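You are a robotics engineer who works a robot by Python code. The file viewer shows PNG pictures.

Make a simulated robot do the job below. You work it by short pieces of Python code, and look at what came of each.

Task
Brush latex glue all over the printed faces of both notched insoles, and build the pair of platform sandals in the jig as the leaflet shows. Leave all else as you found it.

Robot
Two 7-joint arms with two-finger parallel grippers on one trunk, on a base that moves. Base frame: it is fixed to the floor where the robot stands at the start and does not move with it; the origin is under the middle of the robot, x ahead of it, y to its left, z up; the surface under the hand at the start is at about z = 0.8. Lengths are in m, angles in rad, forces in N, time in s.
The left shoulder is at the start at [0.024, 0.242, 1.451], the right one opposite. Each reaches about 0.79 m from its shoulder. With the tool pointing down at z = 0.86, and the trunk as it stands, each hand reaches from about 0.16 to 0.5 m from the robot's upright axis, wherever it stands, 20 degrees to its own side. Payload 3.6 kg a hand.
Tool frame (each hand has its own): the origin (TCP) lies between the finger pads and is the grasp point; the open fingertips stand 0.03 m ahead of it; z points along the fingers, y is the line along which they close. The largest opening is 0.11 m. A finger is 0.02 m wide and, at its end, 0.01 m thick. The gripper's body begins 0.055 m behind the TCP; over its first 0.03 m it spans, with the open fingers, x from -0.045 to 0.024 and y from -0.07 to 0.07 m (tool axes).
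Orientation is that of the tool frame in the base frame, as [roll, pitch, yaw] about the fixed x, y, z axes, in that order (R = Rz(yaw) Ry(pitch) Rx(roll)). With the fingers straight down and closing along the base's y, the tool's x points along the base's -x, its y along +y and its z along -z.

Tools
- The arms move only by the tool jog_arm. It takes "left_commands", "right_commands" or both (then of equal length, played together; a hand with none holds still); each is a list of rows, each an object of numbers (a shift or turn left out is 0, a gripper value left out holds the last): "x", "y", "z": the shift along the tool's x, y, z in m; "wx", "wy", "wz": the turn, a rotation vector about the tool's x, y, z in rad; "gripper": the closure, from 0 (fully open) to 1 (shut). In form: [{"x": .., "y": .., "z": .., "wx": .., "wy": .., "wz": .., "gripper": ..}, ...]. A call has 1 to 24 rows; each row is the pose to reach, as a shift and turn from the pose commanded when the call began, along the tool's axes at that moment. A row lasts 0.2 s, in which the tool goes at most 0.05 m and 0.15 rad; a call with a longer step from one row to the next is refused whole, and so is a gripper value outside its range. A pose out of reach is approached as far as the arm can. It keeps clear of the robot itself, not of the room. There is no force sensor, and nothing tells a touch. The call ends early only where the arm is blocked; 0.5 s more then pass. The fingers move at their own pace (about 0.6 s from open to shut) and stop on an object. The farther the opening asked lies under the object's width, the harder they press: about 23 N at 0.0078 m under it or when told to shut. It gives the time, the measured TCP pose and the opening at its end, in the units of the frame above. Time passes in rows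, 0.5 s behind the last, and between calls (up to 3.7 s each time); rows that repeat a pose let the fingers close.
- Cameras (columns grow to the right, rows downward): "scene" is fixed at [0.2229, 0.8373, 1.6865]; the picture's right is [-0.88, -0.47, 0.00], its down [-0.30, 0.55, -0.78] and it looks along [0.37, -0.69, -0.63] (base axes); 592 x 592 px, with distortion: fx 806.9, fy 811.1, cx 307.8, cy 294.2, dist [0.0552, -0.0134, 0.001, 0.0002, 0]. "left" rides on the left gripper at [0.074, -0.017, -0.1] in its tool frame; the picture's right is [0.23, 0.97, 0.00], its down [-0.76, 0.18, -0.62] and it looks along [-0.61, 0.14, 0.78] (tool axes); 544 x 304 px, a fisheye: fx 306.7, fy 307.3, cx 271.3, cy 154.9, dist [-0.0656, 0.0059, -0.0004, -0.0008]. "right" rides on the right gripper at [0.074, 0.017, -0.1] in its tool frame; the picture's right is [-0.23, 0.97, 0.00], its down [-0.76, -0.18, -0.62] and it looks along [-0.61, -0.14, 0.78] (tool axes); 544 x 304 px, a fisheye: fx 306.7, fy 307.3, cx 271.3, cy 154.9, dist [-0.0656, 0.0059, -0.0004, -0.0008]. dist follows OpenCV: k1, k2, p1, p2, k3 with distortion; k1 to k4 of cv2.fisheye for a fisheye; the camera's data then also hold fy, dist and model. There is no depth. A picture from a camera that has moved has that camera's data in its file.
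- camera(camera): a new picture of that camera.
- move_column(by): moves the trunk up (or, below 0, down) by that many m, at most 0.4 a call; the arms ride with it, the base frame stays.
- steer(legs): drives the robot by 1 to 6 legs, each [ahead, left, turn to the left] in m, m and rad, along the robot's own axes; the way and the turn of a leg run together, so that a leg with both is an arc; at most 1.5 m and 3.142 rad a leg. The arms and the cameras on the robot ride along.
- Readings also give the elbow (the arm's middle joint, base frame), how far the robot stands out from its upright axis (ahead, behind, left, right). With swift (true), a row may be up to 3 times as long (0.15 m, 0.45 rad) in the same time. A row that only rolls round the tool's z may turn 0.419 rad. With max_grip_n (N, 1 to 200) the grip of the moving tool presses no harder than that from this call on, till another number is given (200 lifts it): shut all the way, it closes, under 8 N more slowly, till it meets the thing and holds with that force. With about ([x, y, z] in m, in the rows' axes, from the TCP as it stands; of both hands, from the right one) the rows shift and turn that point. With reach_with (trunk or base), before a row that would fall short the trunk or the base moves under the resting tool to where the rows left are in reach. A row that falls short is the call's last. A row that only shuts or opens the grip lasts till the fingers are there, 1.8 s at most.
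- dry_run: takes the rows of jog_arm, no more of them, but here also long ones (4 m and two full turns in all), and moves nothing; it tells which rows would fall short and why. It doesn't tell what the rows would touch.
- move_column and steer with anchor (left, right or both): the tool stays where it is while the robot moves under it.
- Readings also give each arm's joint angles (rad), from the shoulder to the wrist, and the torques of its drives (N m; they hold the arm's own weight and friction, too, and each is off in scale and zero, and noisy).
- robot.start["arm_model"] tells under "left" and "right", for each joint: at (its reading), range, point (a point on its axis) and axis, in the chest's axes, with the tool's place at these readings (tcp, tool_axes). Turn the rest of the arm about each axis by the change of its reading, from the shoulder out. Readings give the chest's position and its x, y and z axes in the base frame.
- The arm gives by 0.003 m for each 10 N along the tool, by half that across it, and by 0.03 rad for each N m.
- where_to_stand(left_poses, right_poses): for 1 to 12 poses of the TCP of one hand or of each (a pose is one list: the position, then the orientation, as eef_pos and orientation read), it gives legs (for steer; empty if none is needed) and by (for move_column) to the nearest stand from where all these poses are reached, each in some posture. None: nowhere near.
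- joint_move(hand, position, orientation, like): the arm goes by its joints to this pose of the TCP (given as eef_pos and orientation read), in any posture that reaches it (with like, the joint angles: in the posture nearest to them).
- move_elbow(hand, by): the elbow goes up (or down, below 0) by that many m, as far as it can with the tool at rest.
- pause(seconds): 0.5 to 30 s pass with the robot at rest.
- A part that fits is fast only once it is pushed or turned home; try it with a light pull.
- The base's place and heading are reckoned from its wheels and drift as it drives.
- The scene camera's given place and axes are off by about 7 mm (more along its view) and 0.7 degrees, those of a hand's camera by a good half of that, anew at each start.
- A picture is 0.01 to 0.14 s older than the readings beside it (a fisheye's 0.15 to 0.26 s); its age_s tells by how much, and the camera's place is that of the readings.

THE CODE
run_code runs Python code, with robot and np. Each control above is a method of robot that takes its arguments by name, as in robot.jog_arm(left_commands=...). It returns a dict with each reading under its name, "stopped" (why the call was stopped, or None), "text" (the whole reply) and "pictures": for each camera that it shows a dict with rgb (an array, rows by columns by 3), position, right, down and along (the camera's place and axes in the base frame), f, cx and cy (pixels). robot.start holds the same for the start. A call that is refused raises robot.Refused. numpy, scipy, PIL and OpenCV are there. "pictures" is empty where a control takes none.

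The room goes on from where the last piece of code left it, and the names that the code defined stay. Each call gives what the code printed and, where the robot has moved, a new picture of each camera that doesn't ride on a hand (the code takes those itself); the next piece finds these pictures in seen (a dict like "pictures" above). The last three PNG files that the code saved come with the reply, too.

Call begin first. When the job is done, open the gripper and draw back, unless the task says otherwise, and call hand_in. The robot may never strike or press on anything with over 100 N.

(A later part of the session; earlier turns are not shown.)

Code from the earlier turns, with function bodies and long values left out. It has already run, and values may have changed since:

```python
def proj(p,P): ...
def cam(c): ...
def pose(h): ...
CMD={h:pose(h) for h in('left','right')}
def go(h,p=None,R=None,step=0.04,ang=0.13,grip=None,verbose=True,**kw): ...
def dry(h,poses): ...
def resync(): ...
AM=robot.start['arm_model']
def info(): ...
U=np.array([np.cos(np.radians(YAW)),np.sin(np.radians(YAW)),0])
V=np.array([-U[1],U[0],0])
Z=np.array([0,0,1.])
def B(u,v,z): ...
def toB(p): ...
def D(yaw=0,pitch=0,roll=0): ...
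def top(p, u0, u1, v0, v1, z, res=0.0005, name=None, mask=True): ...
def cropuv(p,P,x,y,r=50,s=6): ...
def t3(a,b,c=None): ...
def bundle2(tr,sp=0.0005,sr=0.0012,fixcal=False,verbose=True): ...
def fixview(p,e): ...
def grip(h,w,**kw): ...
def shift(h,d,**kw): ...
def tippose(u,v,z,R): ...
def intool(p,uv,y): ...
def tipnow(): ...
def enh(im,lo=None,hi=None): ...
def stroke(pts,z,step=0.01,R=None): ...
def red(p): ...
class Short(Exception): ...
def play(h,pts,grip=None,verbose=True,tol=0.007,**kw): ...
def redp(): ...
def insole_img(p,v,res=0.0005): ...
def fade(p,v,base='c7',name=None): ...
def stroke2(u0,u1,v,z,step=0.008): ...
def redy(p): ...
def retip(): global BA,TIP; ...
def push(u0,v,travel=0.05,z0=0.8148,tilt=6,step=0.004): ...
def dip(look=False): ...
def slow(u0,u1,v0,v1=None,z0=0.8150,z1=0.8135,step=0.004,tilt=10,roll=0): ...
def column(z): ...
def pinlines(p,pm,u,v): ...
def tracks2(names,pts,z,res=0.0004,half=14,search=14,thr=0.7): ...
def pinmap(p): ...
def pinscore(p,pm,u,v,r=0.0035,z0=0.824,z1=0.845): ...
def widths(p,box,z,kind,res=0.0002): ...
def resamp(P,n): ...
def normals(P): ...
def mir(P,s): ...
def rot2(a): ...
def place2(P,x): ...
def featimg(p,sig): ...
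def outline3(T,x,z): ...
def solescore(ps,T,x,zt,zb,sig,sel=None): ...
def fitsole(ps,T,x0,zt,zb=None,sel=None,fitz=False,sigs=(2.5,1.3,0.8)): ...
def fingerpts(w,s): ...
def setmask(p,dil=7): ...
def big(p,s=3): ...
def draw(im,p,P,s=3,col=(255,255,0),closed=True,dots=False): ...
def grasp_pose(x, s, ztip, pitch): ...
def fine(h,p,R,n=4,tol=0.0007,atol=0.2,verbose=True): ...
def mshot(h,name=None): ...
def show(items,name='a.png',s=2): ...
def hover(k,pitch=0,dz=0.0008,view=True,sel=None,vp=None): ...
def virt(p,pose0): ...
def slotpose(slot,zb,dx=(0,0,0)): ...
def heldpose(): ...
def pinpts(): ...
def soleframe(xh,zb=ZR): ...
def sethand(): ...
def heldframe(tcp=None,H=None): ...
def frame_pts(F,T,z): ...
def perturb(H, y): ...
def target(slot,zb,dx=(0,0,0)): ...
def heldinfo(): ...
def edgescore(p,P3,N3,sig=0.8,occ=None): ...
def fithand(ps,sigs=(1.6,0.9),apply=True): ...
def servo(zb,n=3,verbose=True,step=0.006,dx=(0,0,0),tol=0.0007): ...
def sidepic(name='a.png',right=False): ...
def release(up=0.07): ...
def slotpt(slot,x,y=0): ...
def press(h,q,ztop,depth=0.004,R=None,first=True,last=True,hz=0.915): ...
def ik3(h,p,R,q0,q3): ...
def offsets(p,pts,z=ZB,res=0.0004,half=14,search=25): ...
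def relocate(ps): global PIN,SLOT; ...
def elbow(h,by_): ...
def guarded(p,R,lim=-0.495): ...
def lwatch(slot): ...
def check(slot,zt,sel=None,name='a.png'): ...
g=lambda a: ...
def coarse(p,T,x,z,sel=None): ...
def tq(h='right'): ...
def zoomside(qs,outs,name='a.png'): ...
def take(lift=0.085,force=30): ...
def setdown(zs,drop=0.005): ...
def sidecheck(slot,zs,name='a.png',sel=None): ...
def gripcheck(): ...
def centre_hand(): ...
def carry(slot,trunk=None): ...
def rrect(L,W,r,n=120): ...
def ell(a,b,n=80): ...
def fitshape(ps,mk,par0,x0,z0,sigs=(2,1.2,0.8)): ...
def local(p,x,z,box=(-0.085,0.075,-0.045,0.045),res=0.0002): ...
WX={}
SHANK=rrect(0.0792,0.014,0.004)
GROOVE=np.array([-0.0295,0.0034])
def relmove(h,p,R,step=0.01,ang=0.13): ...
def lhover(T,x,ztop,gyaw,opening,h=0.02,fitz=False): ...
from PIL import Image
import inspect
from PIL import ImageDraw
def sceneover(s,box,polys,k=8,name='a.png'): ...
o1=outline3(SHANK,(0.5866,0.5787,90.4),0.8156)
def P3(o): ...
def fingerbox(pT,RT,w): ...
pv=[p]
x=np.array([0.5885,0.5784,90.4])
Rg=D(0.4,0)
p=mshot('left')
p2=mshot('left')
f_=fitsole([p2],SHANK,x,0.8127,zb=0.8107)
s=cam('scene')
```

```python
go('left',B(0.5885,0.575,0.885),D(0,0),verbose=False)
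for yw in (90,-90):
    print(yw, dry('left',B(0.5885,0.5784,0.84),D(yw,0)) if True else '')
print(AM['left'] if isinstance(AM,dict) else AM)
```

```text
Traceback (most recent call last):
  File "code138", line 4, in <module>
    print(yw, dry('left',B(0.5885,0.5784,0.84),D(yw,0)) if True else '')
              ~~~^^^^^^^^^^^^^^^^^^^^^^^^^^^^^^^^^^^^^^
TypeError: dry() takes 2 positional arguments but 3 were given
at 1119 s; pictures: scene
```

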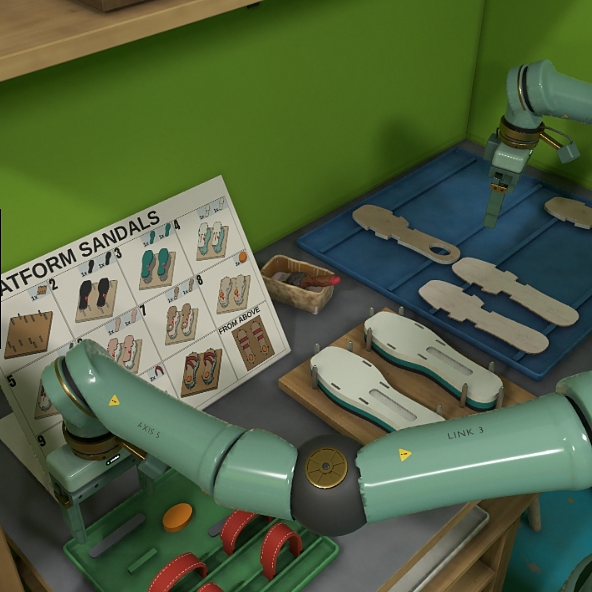

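```python
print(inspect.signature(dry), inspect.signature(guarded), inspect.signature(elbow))
for yw in (90,-90):
    print(yw, dry('left',[(B(0.5885,0.5784,0.885),D(yw,0)),(B(0.5885,0.5784,0.84),D(yw,0))]))
print([j['range'] for j in robot.start['arm_model']['left']['joints']] if 'joints' in robot.start['arm_model']['left'] else robot.start['arm_model']['left'])
```

```text
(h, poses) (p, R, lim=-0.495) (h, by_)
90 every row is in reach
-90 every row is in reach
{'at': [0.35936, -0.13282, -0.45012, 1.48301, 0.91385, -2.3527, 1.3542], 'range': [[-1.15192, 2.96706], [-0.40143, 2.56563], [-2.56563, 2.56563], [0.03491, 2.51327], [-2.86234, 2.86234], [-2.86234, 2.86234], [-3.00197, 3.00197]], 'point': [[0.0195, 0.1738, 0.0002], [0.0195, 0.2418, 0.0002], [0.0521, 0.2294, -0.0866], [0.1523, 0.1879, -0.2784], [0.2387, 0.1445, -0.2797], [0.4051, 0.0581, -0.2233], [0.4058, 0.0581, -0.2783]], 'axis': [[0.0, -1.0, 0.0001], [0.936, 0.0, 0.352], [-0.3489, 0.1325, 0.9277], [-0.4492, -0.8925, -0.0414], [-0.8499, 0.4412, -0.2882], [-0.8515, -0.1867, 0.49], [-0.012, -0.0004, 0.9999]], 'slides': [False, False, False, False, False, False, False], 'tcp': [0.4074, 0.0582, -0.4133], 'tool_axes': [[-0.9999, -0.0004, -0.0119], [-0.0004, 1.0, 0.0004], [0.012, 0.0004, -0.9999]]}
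at 1119 s; pictures: scene
```

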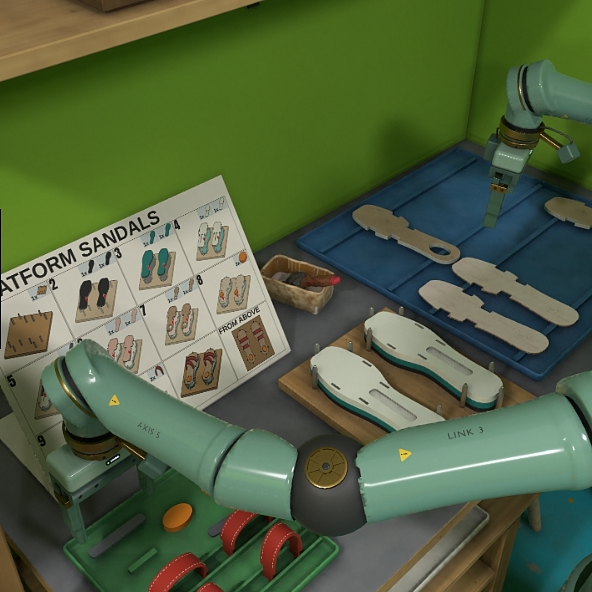

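```python
go('left',B(0.56,0.575,0.895),D(0,0),verbose=False)
grip('left',0.03)
go('left',B(0.56,0.575,0.895),D(90.4,0),verbose=False)
go('left',B(0.5885,0.579,0.875),D(90.4,0))
pa_=mshot('left'); print(fitsole([pa_],SHANK,x,0.8127,zb=0.8107))
relmove('left',B(0.5885,0.579,0.853),D(90.4,0))
pb_=mshot('left'); print(fitsole([pb_],SHANK,x,0.8127,zb=0.8107), pb_['tcp'])
print(fitsole([pa_,pb_,p,p2],SHANK,x,0.8127,fitz=True))
show([(pa_,[]),(pb_,[])],'a.png',s=2)
```

```text
left width 0.03 None
left at [0.5899 0.5797 0.8725] err [ 1.4  0.7 -2.5] [ 0.12  0.   -0.27] w 0.03 t 1124.6
(array([ 0.5881,  0.579 , 90.5773]), np.float64(1.3345303535461426))
(array([ 0.588 ,  0.5792, 90.6394]), np.float64(1.286096215248108)) (array([0.7273, 0.3911, 0.8556]), Rotation.from_matrix(array([[-0.2737, -0.9618,  0.0013],
                            [-0.9618,  0.2737, -0.0014],
                            [ 0.001 , -0.0016, -1.    ]])))
(array([ 0.588 ,  0.5788, 90.7224,  0.8137]), np.float64(4.3919901847839355))
at 1126 s; pictures: scene, a.png
```

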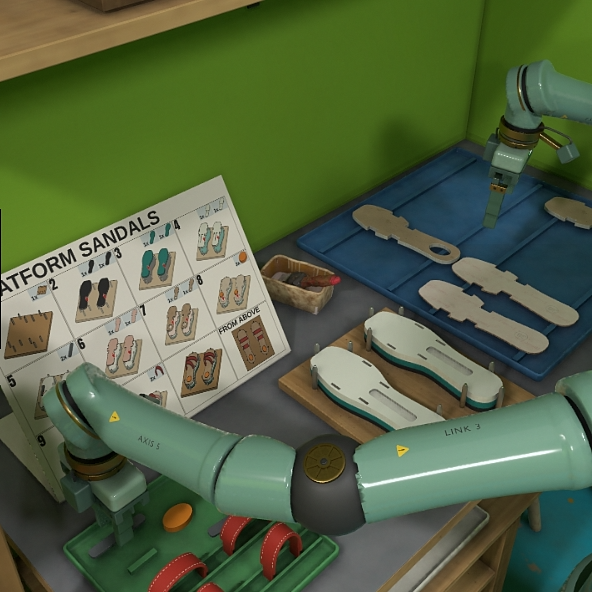

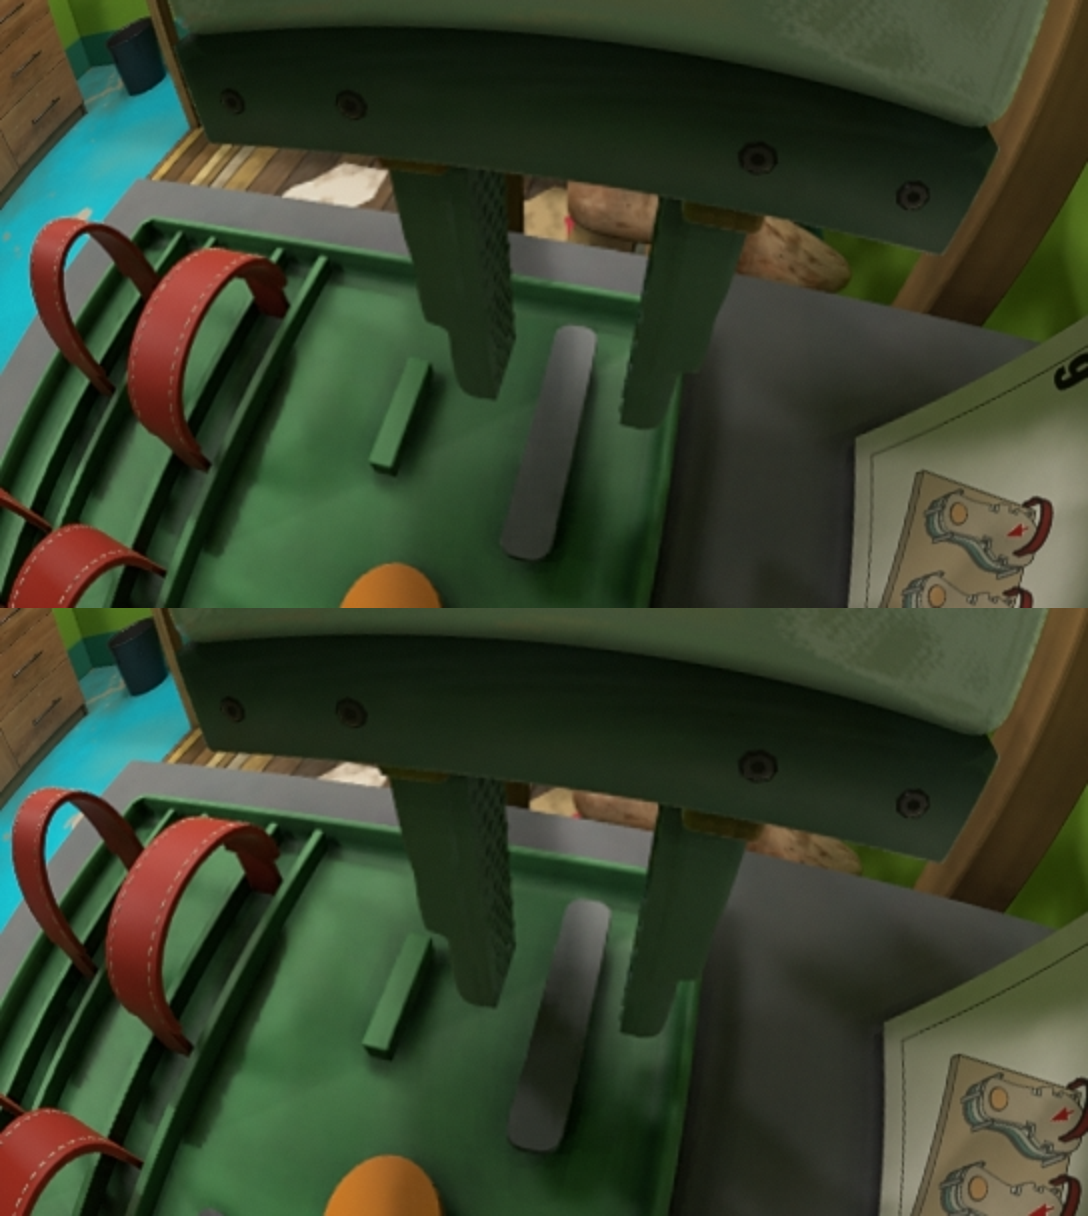

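```python
Rg=D(90.65,0)
relmove('left',B(0.588,0.579,0.8395),Rg)
fine('left',B(0.588,0.579,0.8395),Rg,n=2)
print(toB(CMD['left'][0]),toB(pose('left')[0]))
grip('left',0.0,max_grip_n=25)
pg_=mshot('left'); GZ=toB(pose('left')[0]); print(GZ)
shift('left',np.array([0,0,0.03]))
ph_=mshot('left'); print(ph_['width'])
show([(pg_,[]),(ph_,[])],'a.png',s=2)
```

```text
left fine [0.587  0.5785 0.8388] [-1.  -0.5 -0.7] [-0.06 -0.09 -0.18] 2
[0.5866 0.5776 0.8393] [0.587  0.5785 0.8388]
left width 0.0131 None
[0.5868 0.578  0.8391]
left at [0.5893 0.5795 0.869 ] err [ 2.7  1.9 -0.3] [-0.11 -0.28 -0.35] w 0.0131 t 1129.9
0.0131
at 1130 s; pictures: scene, a.png
```

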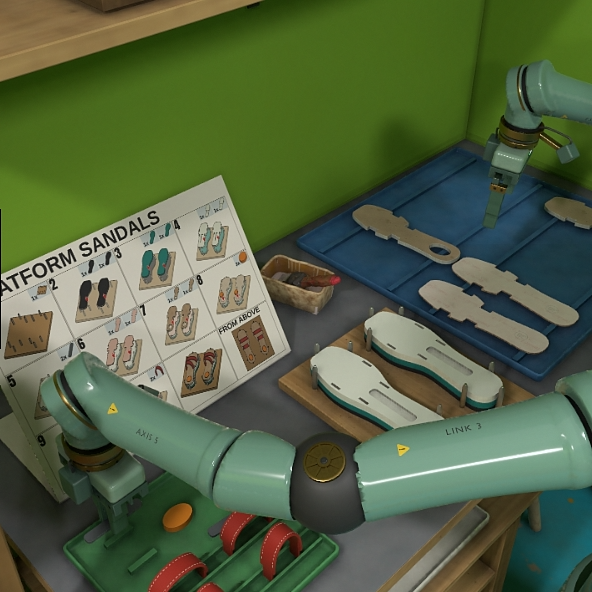

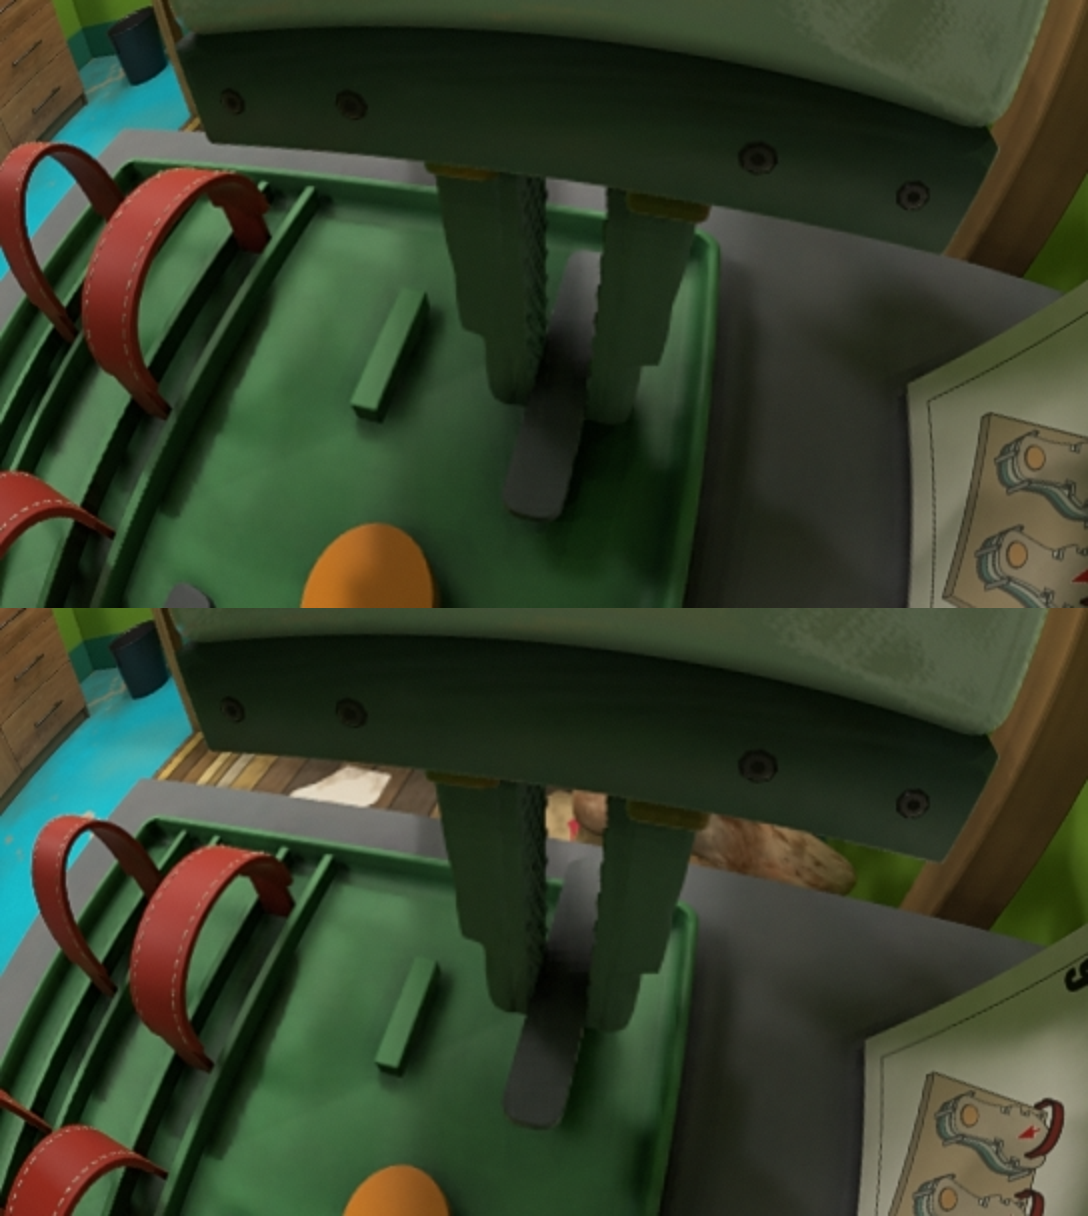

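```python
def inhand(pic,T,x0,ztop,th):
    f,sc=fitsole([pic],T,x0,ztop,zb=ztop-th)
    pT,RT=pic['tcp']
    c=RT.inv().apply(B(f[0],f[1],ztop)-pT)
    ax=RT.inv().apply(U*np.cos(np.radians(f[2]))+V*np.sin(np.radians(f[2])))
    return c,np.degrees(np.arctan2(ax[1],-ax[0])),f,sc
print(inhand(pg_,SHANK,(0.5868,0.579,90.6),0.8137,0.002))
print(inhand(ph_,SHANK,(0.5893,0.580,90.6),0.8137+0.0299,0.002))
go('left',B(0.57,0.56,0.93),D(90,0),verbose=False)
print(GROOVE, WX if 'WX' in globals() else None)
go('left',B(0.50,0.30,0.94),D(20,0),verbose=False)
go('left',B(0.466,0.192,0.92),D(-1,0))
pa_=mshot('left')
show([(pa_,[])],'a.png',s=3)
info()
```

```text
(array([-0.0013, -0.0001,  0.0254]), np.float64(0.2150464224531429), array([ 0.5869,  0.5793, 90.6898]), np.float64(0.5262748003005981))
(array([ 0.0004, -0.0002,  0.0249]), np.float64(0.3565642623407163), array([ 0.5896,  0.5791, 90.8313]), np.float64(0.5169669985771179))
[-0.0295  0.0034] {'s1': array([ 0.4938,  0.1879, -1.0338]), 's3': array([ 0.495 ,  0.1873, -1.1127]), 's2': array([ 0.4929,  0.0648, -0.5451])}
left at [0.4676 0.1919 0.9202] err [ 1.6 -0.1  0.2] [ 0.07  0.1  -0.15] w 0.0131 t 1134.7
{'left_joint angles': [1.461, 0.695, -1.304, 2.093, 2.161, -2.168, 1.986], 'left_elbow': [0.4643, 0.3337, 1.0645], 'right_joint angles': [1.353, 0.918, -0.96, 1.93, 2.225, -2.33, 1.517], 'right_elbow': [0.2537, -0.5375, 1.0671], 'trunk travel left (down, up)': [-0.253, 0.51], 'robot x, y, heading': [0.0549, -0.0152, -0.178], 'stands out': [0.537, 0.327, 0.488, 0.552], 'chest position': [0.125, -0.0292, 1.1387], 'chest axes': [[0.9655, -0.1734, -0.1942], [0.1767, 0.9843, 0.0], [0.1911, -0.0343, 0.981]]}
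at 1135 s; pictures: scene, a.png
```

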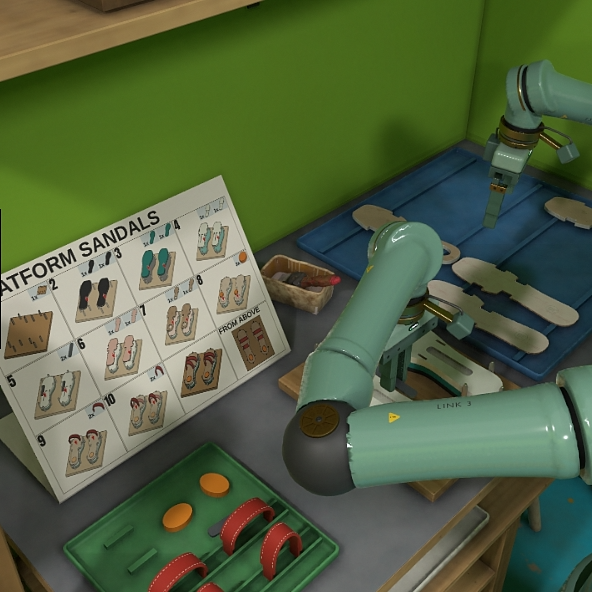

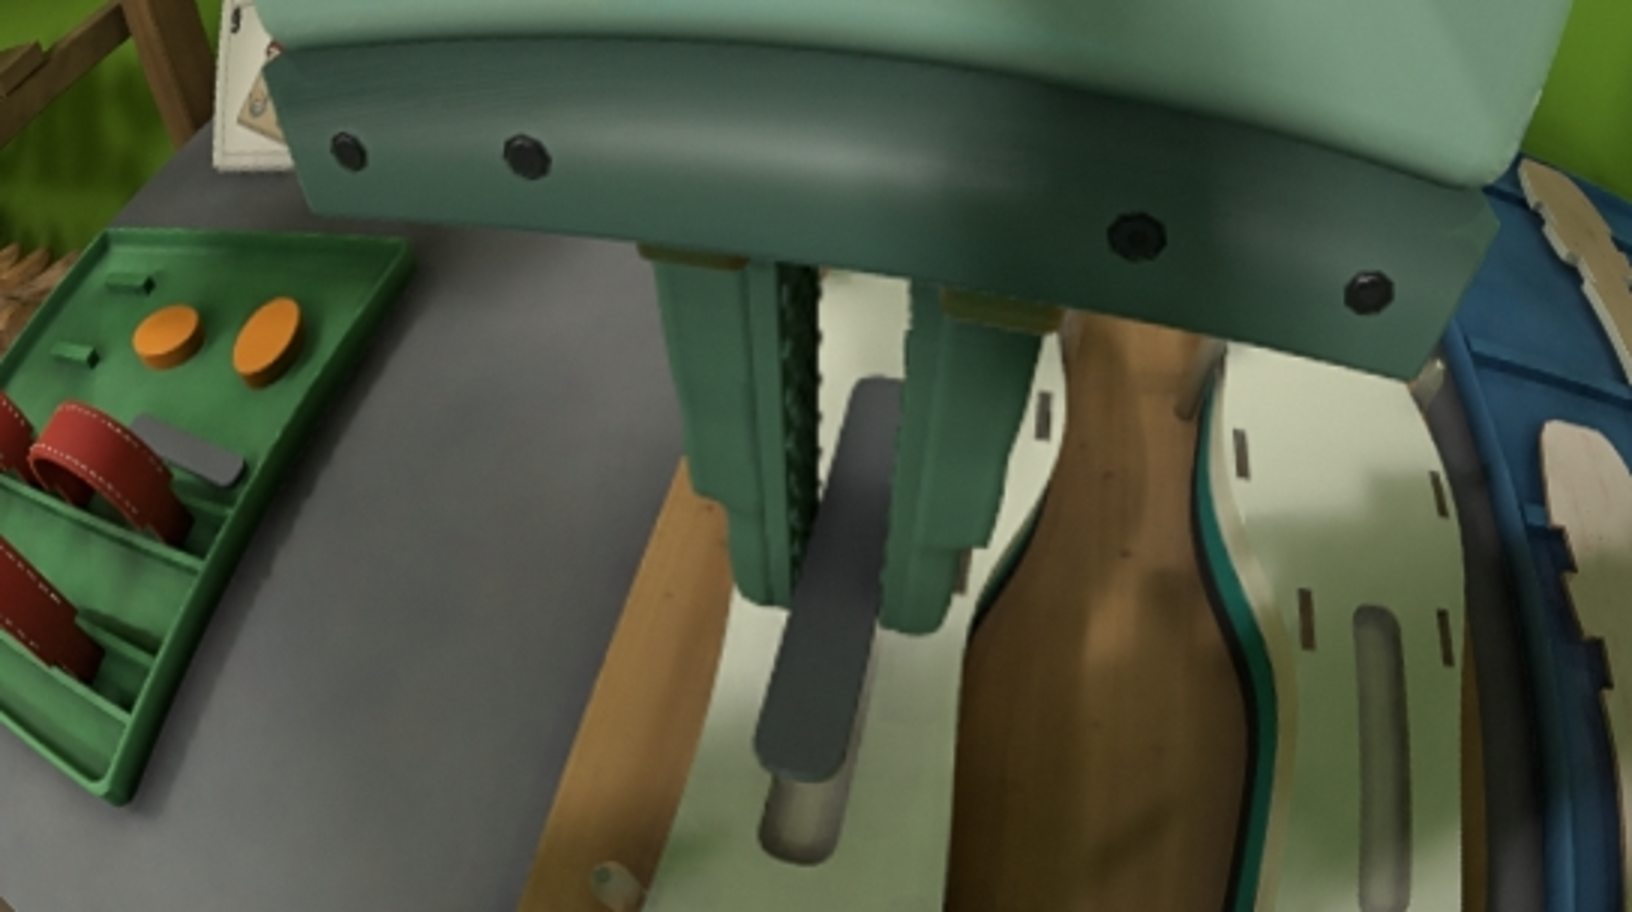

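```python
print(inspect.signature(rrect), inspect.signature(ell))
GR=rrect(0.081,0.0155,0.006) if True else None
print(GR.shape,GR.min(0),GR.max(0))
def locz(pic,u0,u1,v0,v1,z,res=0.0001):
    im=top(pic,u0,u1,v0,v1,z,res=res,mask=False)
    return im
relmove('left',B(0.465,0.1915,0.898),D(-1,0))
pb_=mshot('left')
tz=toB(pb_['tcp'][0]); print(tz)
a_=locz(pb_,0.41,0.52,0.16,0.22,0.851); b_=locz(pb_,0.41,0.52,0.16,0.22,tz[2]-0.0254)
print(type(a_),np.shape(a_))
Image.fromarray(np.hstack([np.array(a_),np.array(b_)]).astype(np.uint8)).save('a.png')
```

```text
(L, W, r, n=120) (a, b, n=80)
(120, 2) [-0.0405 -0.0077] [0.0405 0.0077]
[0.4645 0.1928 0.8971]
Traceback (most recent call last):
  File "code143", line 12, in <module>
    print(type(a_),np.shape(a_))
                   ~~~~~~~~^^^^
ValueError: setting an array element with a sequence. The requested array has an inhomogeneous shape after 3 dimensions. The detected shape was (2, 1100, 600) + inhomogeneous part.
at 1137 s; pictures: scene
```

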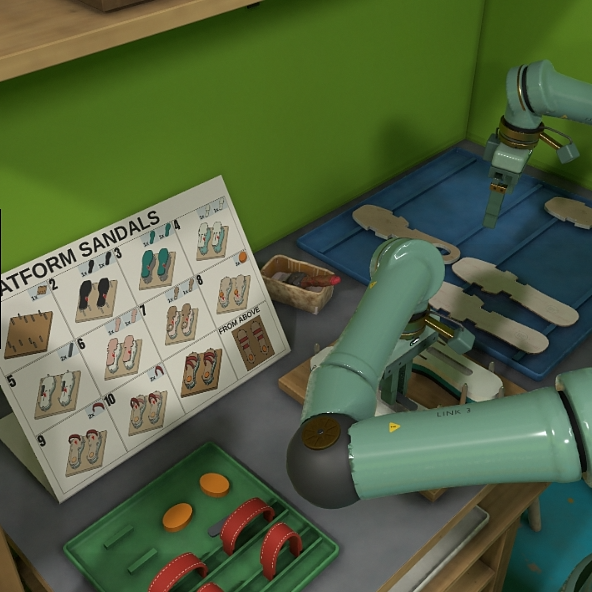

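```python
def tv(pic,u0,u1,v0,v1,z,polys=(),res=0.0001,gain=1.0):
    im=top(pic,u0,u1,v0,v1,z,res=res,mask=False)[0]
    im=Image.fromarray(np.clip(np.array(im).astype(float)*gain,0,255).astype(np.uint8)); dr=ImageDraw.Draw(im)
    cs=['yellow','cyan','magenta','red']
    for j,poly in enumerate(polys):
        for (uu,vv) in poly:
            cx_=(v1-vv)/res; cy_=(u1-uu)/res
            dr.ellipse([cx_-1,cy_-1,cx_+1,cy_+1],fill=cs[j%4])
    for uu in np.arange(np.ceil(u0*100)/100,u1,0.01):
        dr.line([0,(u1-uu)/res,12,(u1-uu)/res],fill='red'); dr.text((14,(u1-uu)/res-5),'%.2f'%uu,fill='red')
    for vv in np.arange(np.ceil(v0*100)/100,v1,0.01):
        dr.line([(v1-vv)/res,0,(v1-vv)/res,12],fill='red'); dr.text(((v1-vv)/res-10,14),'%.2f'%vv,fill='red')
    return np.array(im)
def hs(ims,name='a.png'):
    H=max(i.shape[0] for i in ims)
    Image.fromarray(np.hstack([np.pad(i,((0,H-i.shape[0]),(0,4),(0,0))) for i in ims])).save(name)
WH={'L':np.array([0.4945,0.1876,-1.07]),'R':np.array([0.4929,0.0648,-0.55])}
def groove(slot):
    g=GROOVE*np.array([1,1 if slot=='L' else -1])
    c=place2(g[None,:],WH[slot])[0]
    return np.array([c[0],c[1],WH[slot][2]])
def tyaw(R):
    a=R.apply([-1,0,0]); return np.degrees(np.arctan2(a@V,a@U))
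gx_=groove('L'); print(gx_)
sx=np.array([tz[0],tz[1],tyaw(pb_['tcp'][1])]); print(sx)
hs([tv(pa_,0.41,0.52,0.16,0.22,0.851,[place2(GR,gx_)]),tv(pb_,0.41,0.52,0.16,0.22,0.851,[place2(GR,gx_)]),tv(pb_,0.41,0.52,0.16,0.22,tz[2]-0.0254,[place2(SHANK,sx)])])
```

```text
[ 0.4651  0.1916 -1.07  ]
[ 0.4645  0.1928 -0.98  ]
at 1137 s; pictures: a.png
```

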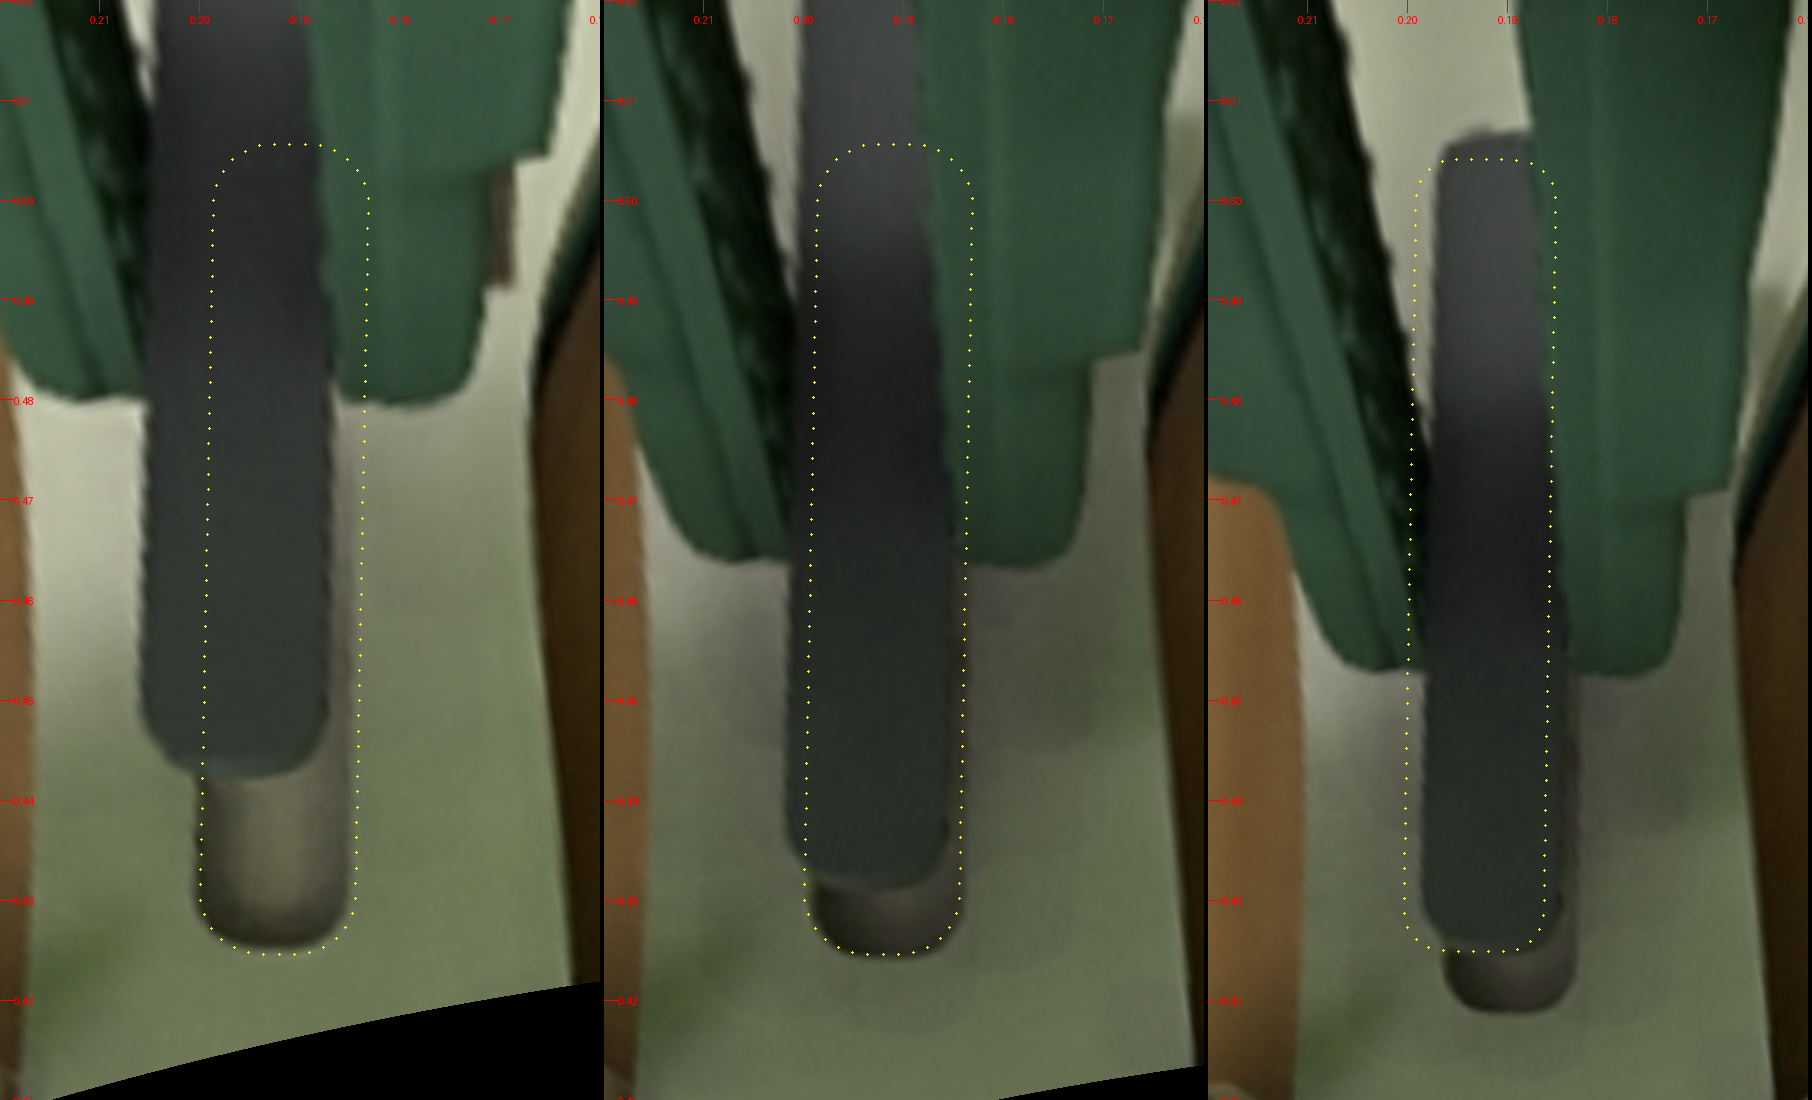

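```python
relmove('left',B(0.4652,0.1922,0.8835),D(-1,0))
pc_=mshot('left')
tz=toB(pc_['tcp'][0]); print(tz, toB(pc_['position']), toB(pb_['position']), toB(pb_['tcp'][0]))
sx=np.array([tz[0],tz[1],tyaw(pc_['tcp'][1])]); print(sx)
hs([tv(pc_,0.41,0.52,0.16,0.22,0.851,[place2(GR,gx_)],gain=1.6),tv(pc_,0.41,0.52,0.16,0.22,tz[2]-0.0254,[place2(GR,gx_)],gain=1.6)])
```

```text
[0.465  0.191  0.8831] [0.3843 0.1783 0.9896] [0.3836 0.1783 1.0024] [0.4645 0.1928 0.8971]
[ 0.465   0.191  -0.9227]
at 1138 s; pictures: scene, a.png
```

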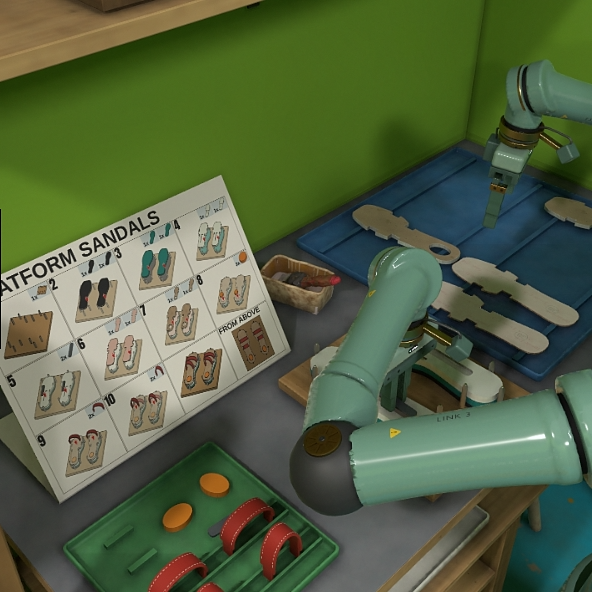

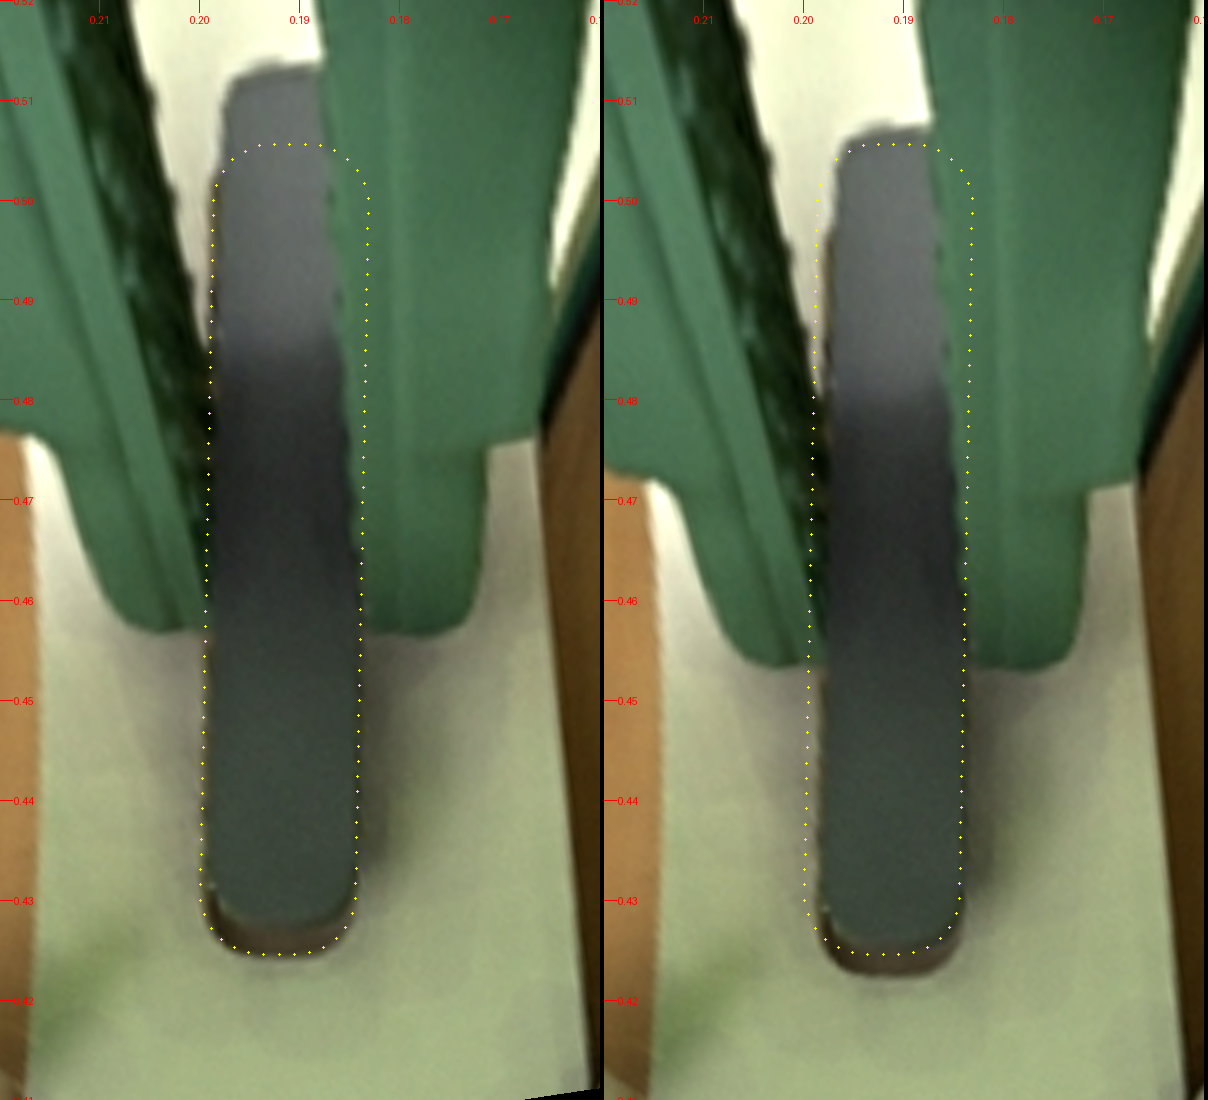

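```python
shift('left',V*0.0009-U*0.0003-Z*0.0017)
pc_=mshot('left')
tz=toB(pc_['tcp'][0]); print(tz, toB(pc_['position']))
hs([tv(pc_,0.41,0.52,0.16,0.22,0.851,[place2(GR,gx_)],gain=1.6),tv(pc_,0.41,0.52,0.16,0.22,tz[2]-0.0254,[place2(GR,gx_)],gain=1.6)])
```

```text
left at [0.4633 0.1915 0.8805] err [-0.4 -0.3 -1.9] [0.18 0.12 0.06] w 0.0131 t 1138.4
[0.4631 0.1916 0.8806] [0.3838 0.18   0.9886]
at 1139 s; pictures: scene, a.png
```

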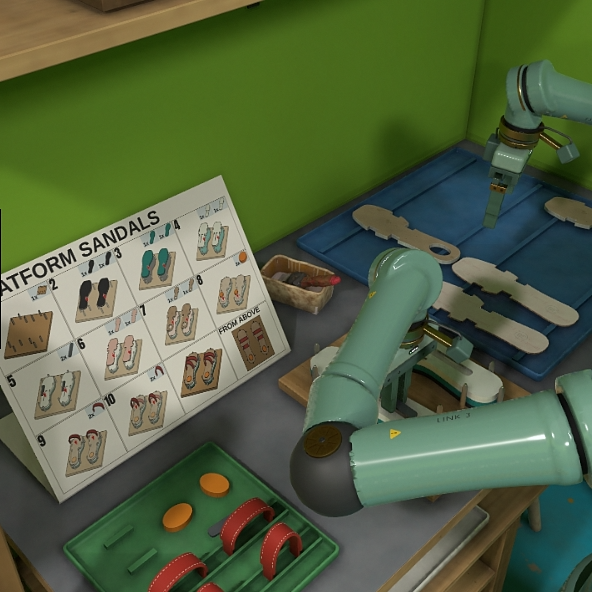

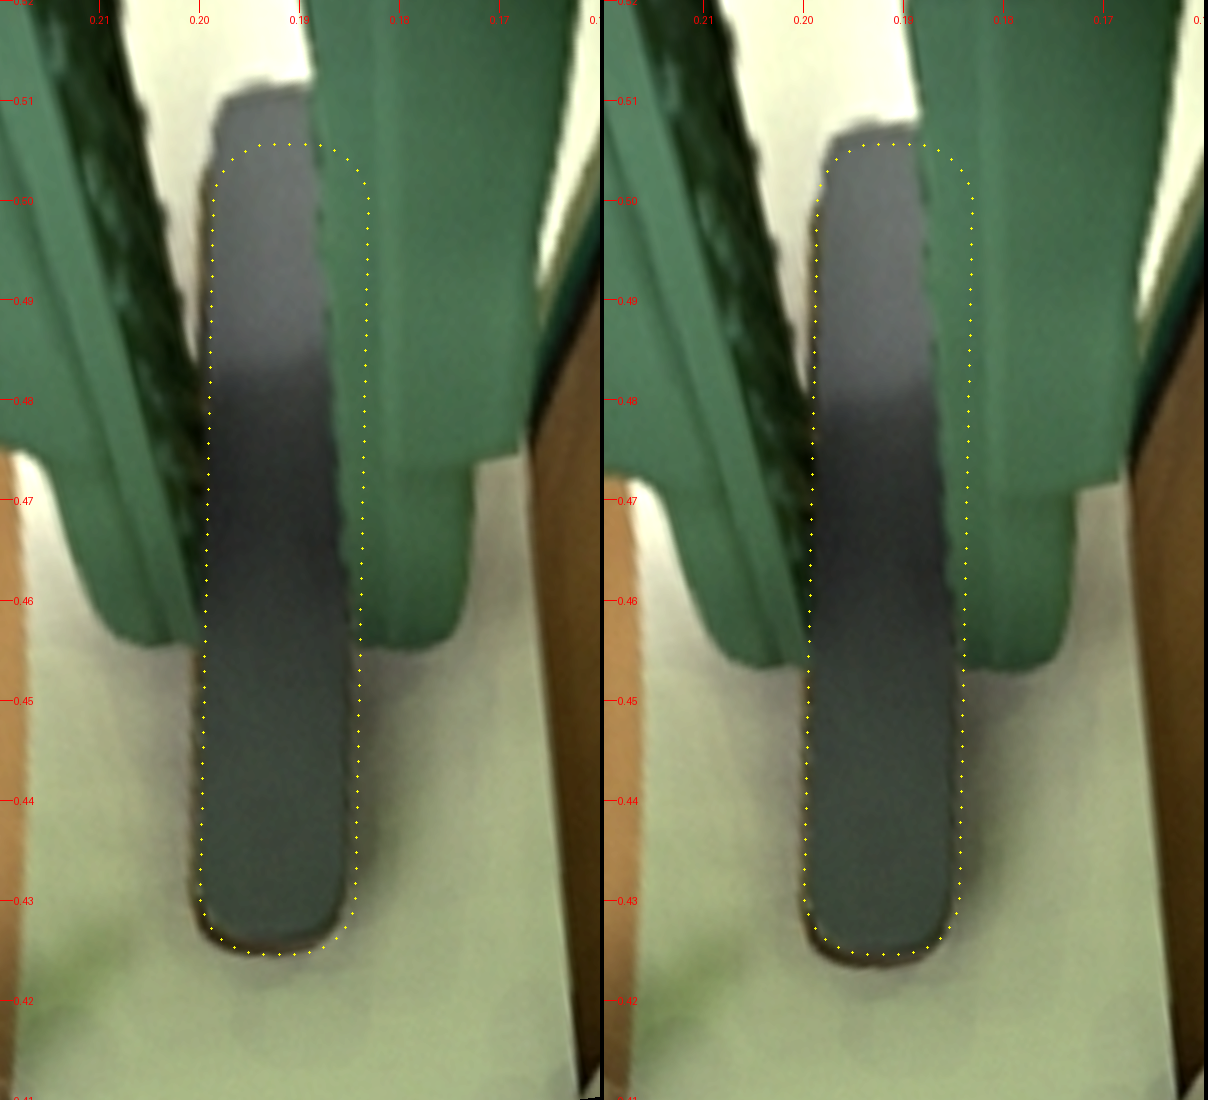

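```python
def campose(h,cpos,R):
    off=np.array([0.080,0.0135 if h=='right' else -0.0135,-0.107])
    return cpos-R.apply(off)
for pit in (20,30):
    Rw=D(90,pit); pw=campose('right',B(0.455,-0.06,0.985),Rw)
    print(pit,toB(pw),toB(pw+Rw.apply([0,0,0.03])),toB(pw+Rw.apply([-0.045,0,-0.055])), Rw.apply([0,0,1])@V)
    print(dry('right',[(B(0.5,-0.1,0.97),D(60,pit)),(pw,Rw)]))
print(toB(CMD['right'][0]))
```

```text
20 [0.4685 0.0518 0.9118] [0.4685 0.062  0.8836] [0.4685 0.0752 0.9789] 0.34202014332566877
every row is in reach
30 [0.4685 0.0628 0.9323] [0.4685 0.0778 0.9064] [0.4685 0.0743 1.0025] 0.5000000000000001
every row is in reach
[ 0.5807 -0.22    0.9707]
at 1139 s; pictures: scene
```

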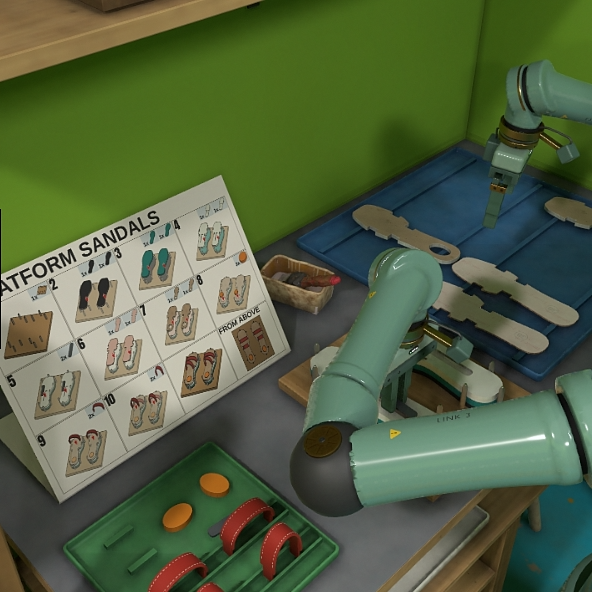

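```python
Rw=D(90,32); pw=campose('right',B(0.455,-0.045,0.98),Rw)
print(toB(pw))
guarded(B(0.5,-0.1,0.97),D(60,20))
guarded(pw+Z*0.02-V*0.03,Rw)
go('right',pw,Rw)
pr_=mshot('right')
print(pr_['width'])
O=lambda T,x,z: P3(outline3(T,x,z))
show([(pr_,[])],'a.png',s=3)
def zoom(pic,P,half=(70,35),k=10,polys=(),gain=1.0):
    c=np.ravel(proj(pic,np.array([P])))
    x0,y0=int(c[0]-half[0]),int(c[1]-half[1])
    im=Image.fromarray(np.clip(pic['rgb']*float(gain),0,255).astype(np.uint8)).crop((x0,y0,x0+2*half[0],y0+2*half[1])).resize((2*half[0]*k,2*half[1]*k),Image.BICUBIC)
    dr=ImageDraw.Draw(im); cs=['yellow','cyan','magenta','red']
    for j,poly in enumerate(polys):
        for a_ in np.atleast_2d(proj(pic,np.array(poly))):
            cx_,cy_=(a_[0]+.5-x0)*k,(a_[1]+.5-y0)*k
            dr.ellipse([cx_-1,cy_-1,cx_+1,cy_+1],fill=cs[j%4])
    if 'hand' in pic: im=im.rotate(180)
    return np.array(im)
Image.fromarray(zoom(pr_,B(0.465,0.19,0.853),(75,35),10,[O(GR,gx_,0.851)],1.3)).save('b.png')
```

```text
[0.4685 0.0795 0.9317]
right at [0.468  0.078  0.9309] err [-0.5 -1.6 -0.8] [0.31 0.34 0.22] w 0.1098 t 1144.7
0.1098
at 1145 s; pictures: scene, a.png, b.png
```

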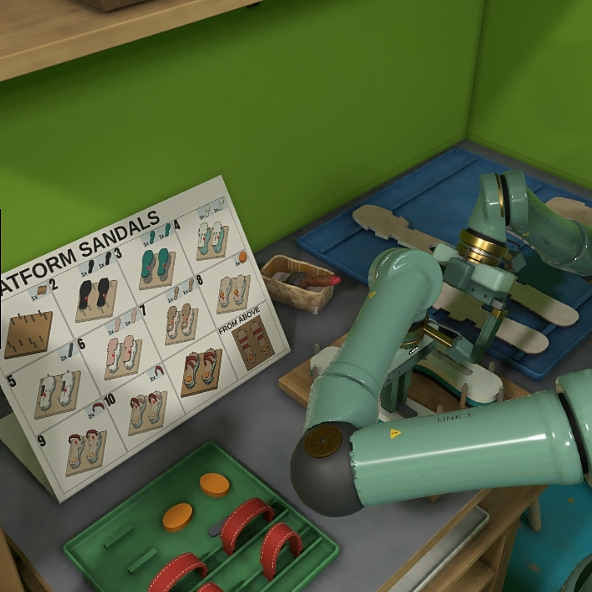

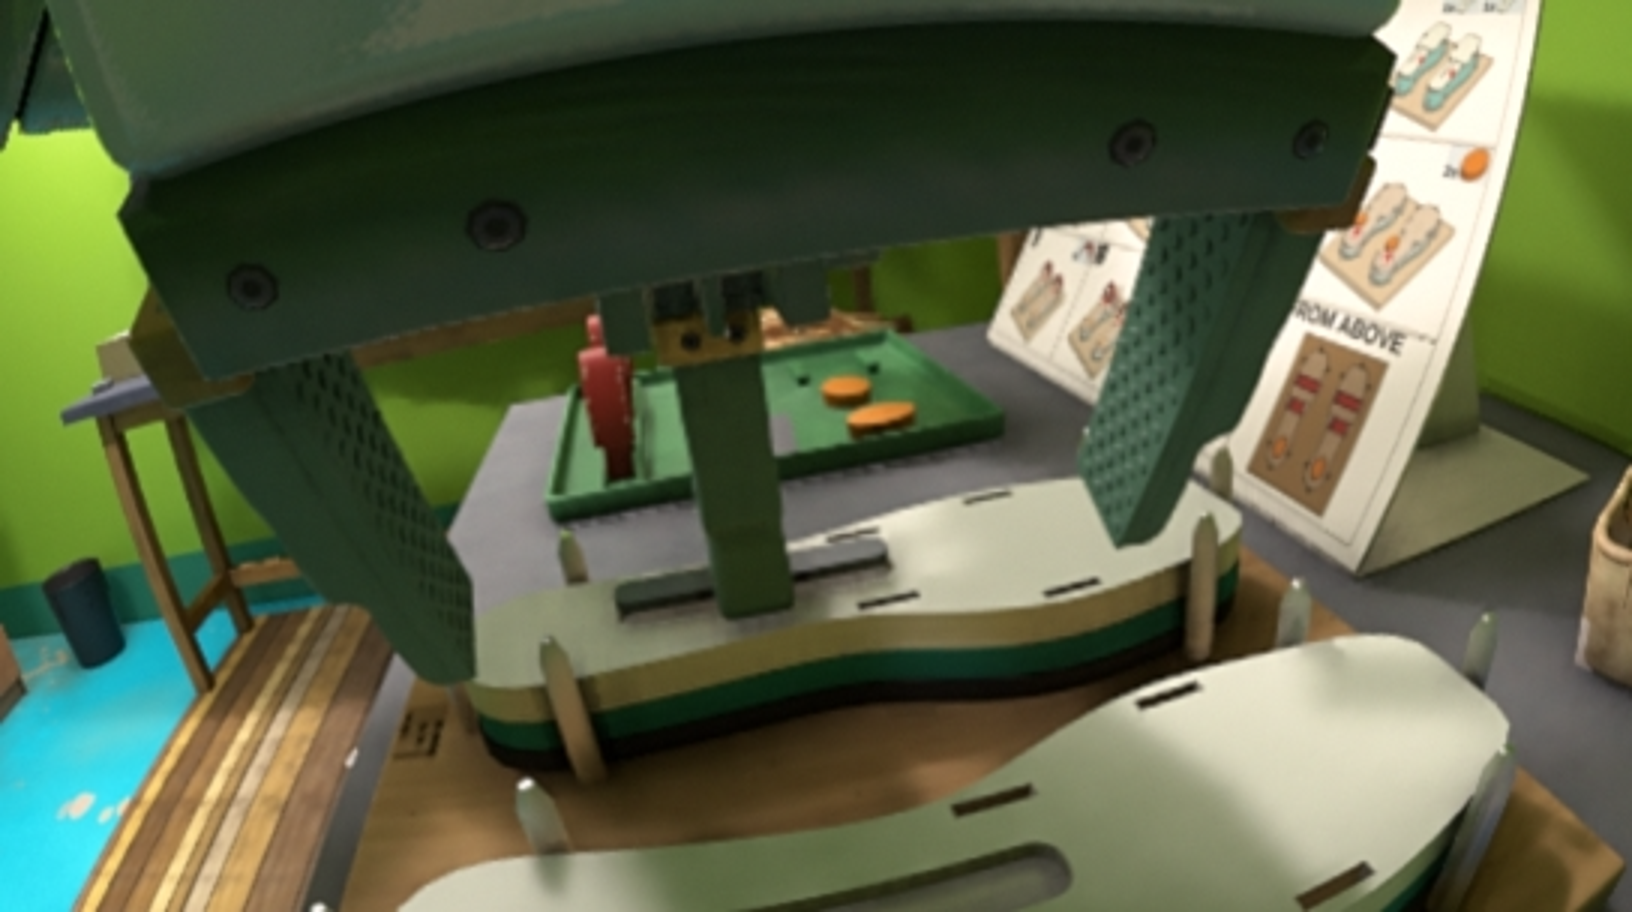

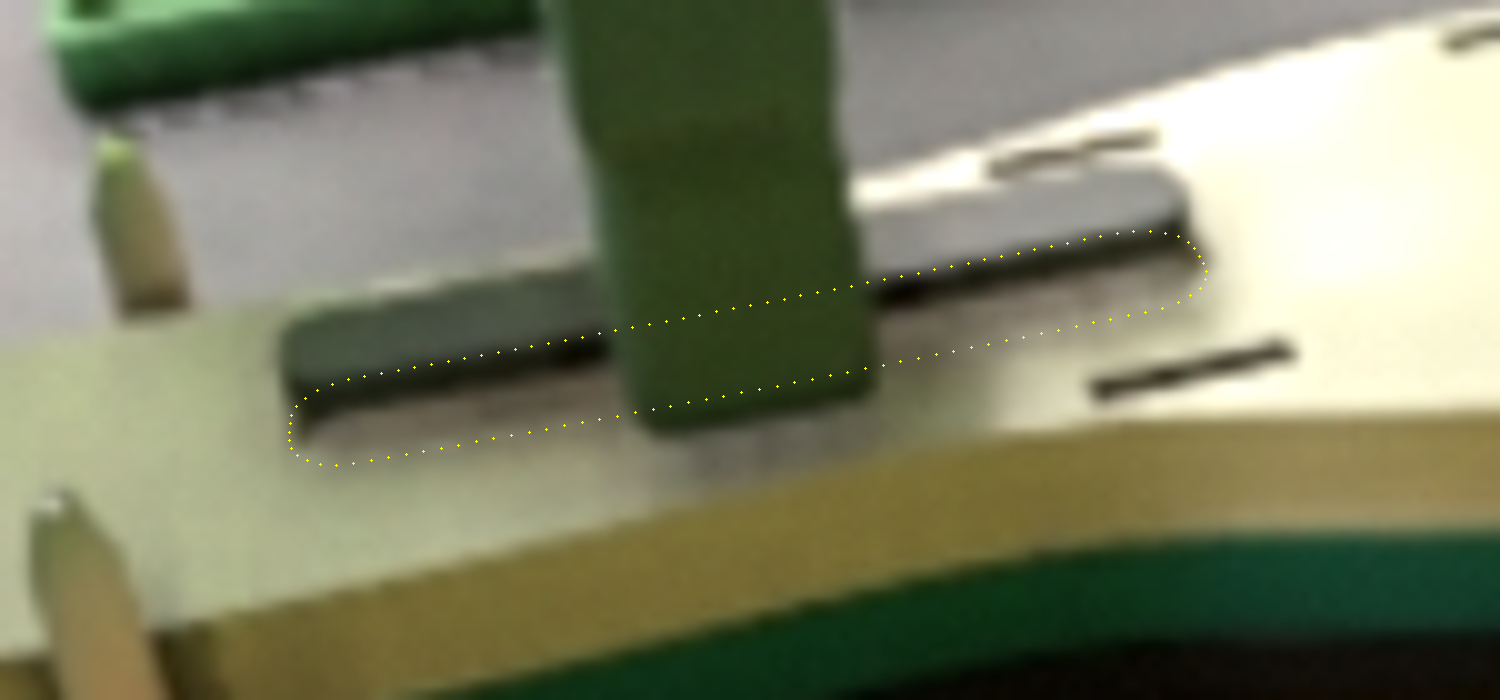

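```python
shift('left',V*0.0006+U*0.0008-Z*0.001)
pc_=mshot('left'); pr_=mshot('right')
tz=toB(pc_['tcp'][0]); print(tz, toB(pc_['position']))
hs([tv(pc_,0.41,0.52,0.16,0.22,0.851,[place2(GR,gx_)],gain=1.6)])
Image.fromarray(zoom(pr_,B(0.465,0.19,0.853),(75,35),10,[O(GR,gx_,0.851)],1.3)).save('b.png')
```

```text
left at [0.4636 0.1919 0.88  ] err [-0.9 -0.5 -1.4] [0.17 0.07 0.06] w 0.0131 t 1145.6
[0.4636 0.1919 0.88  ] [0.3843 0.1794 0.9868]
at 1147 s; pictures: scene, a.png, b.png
```

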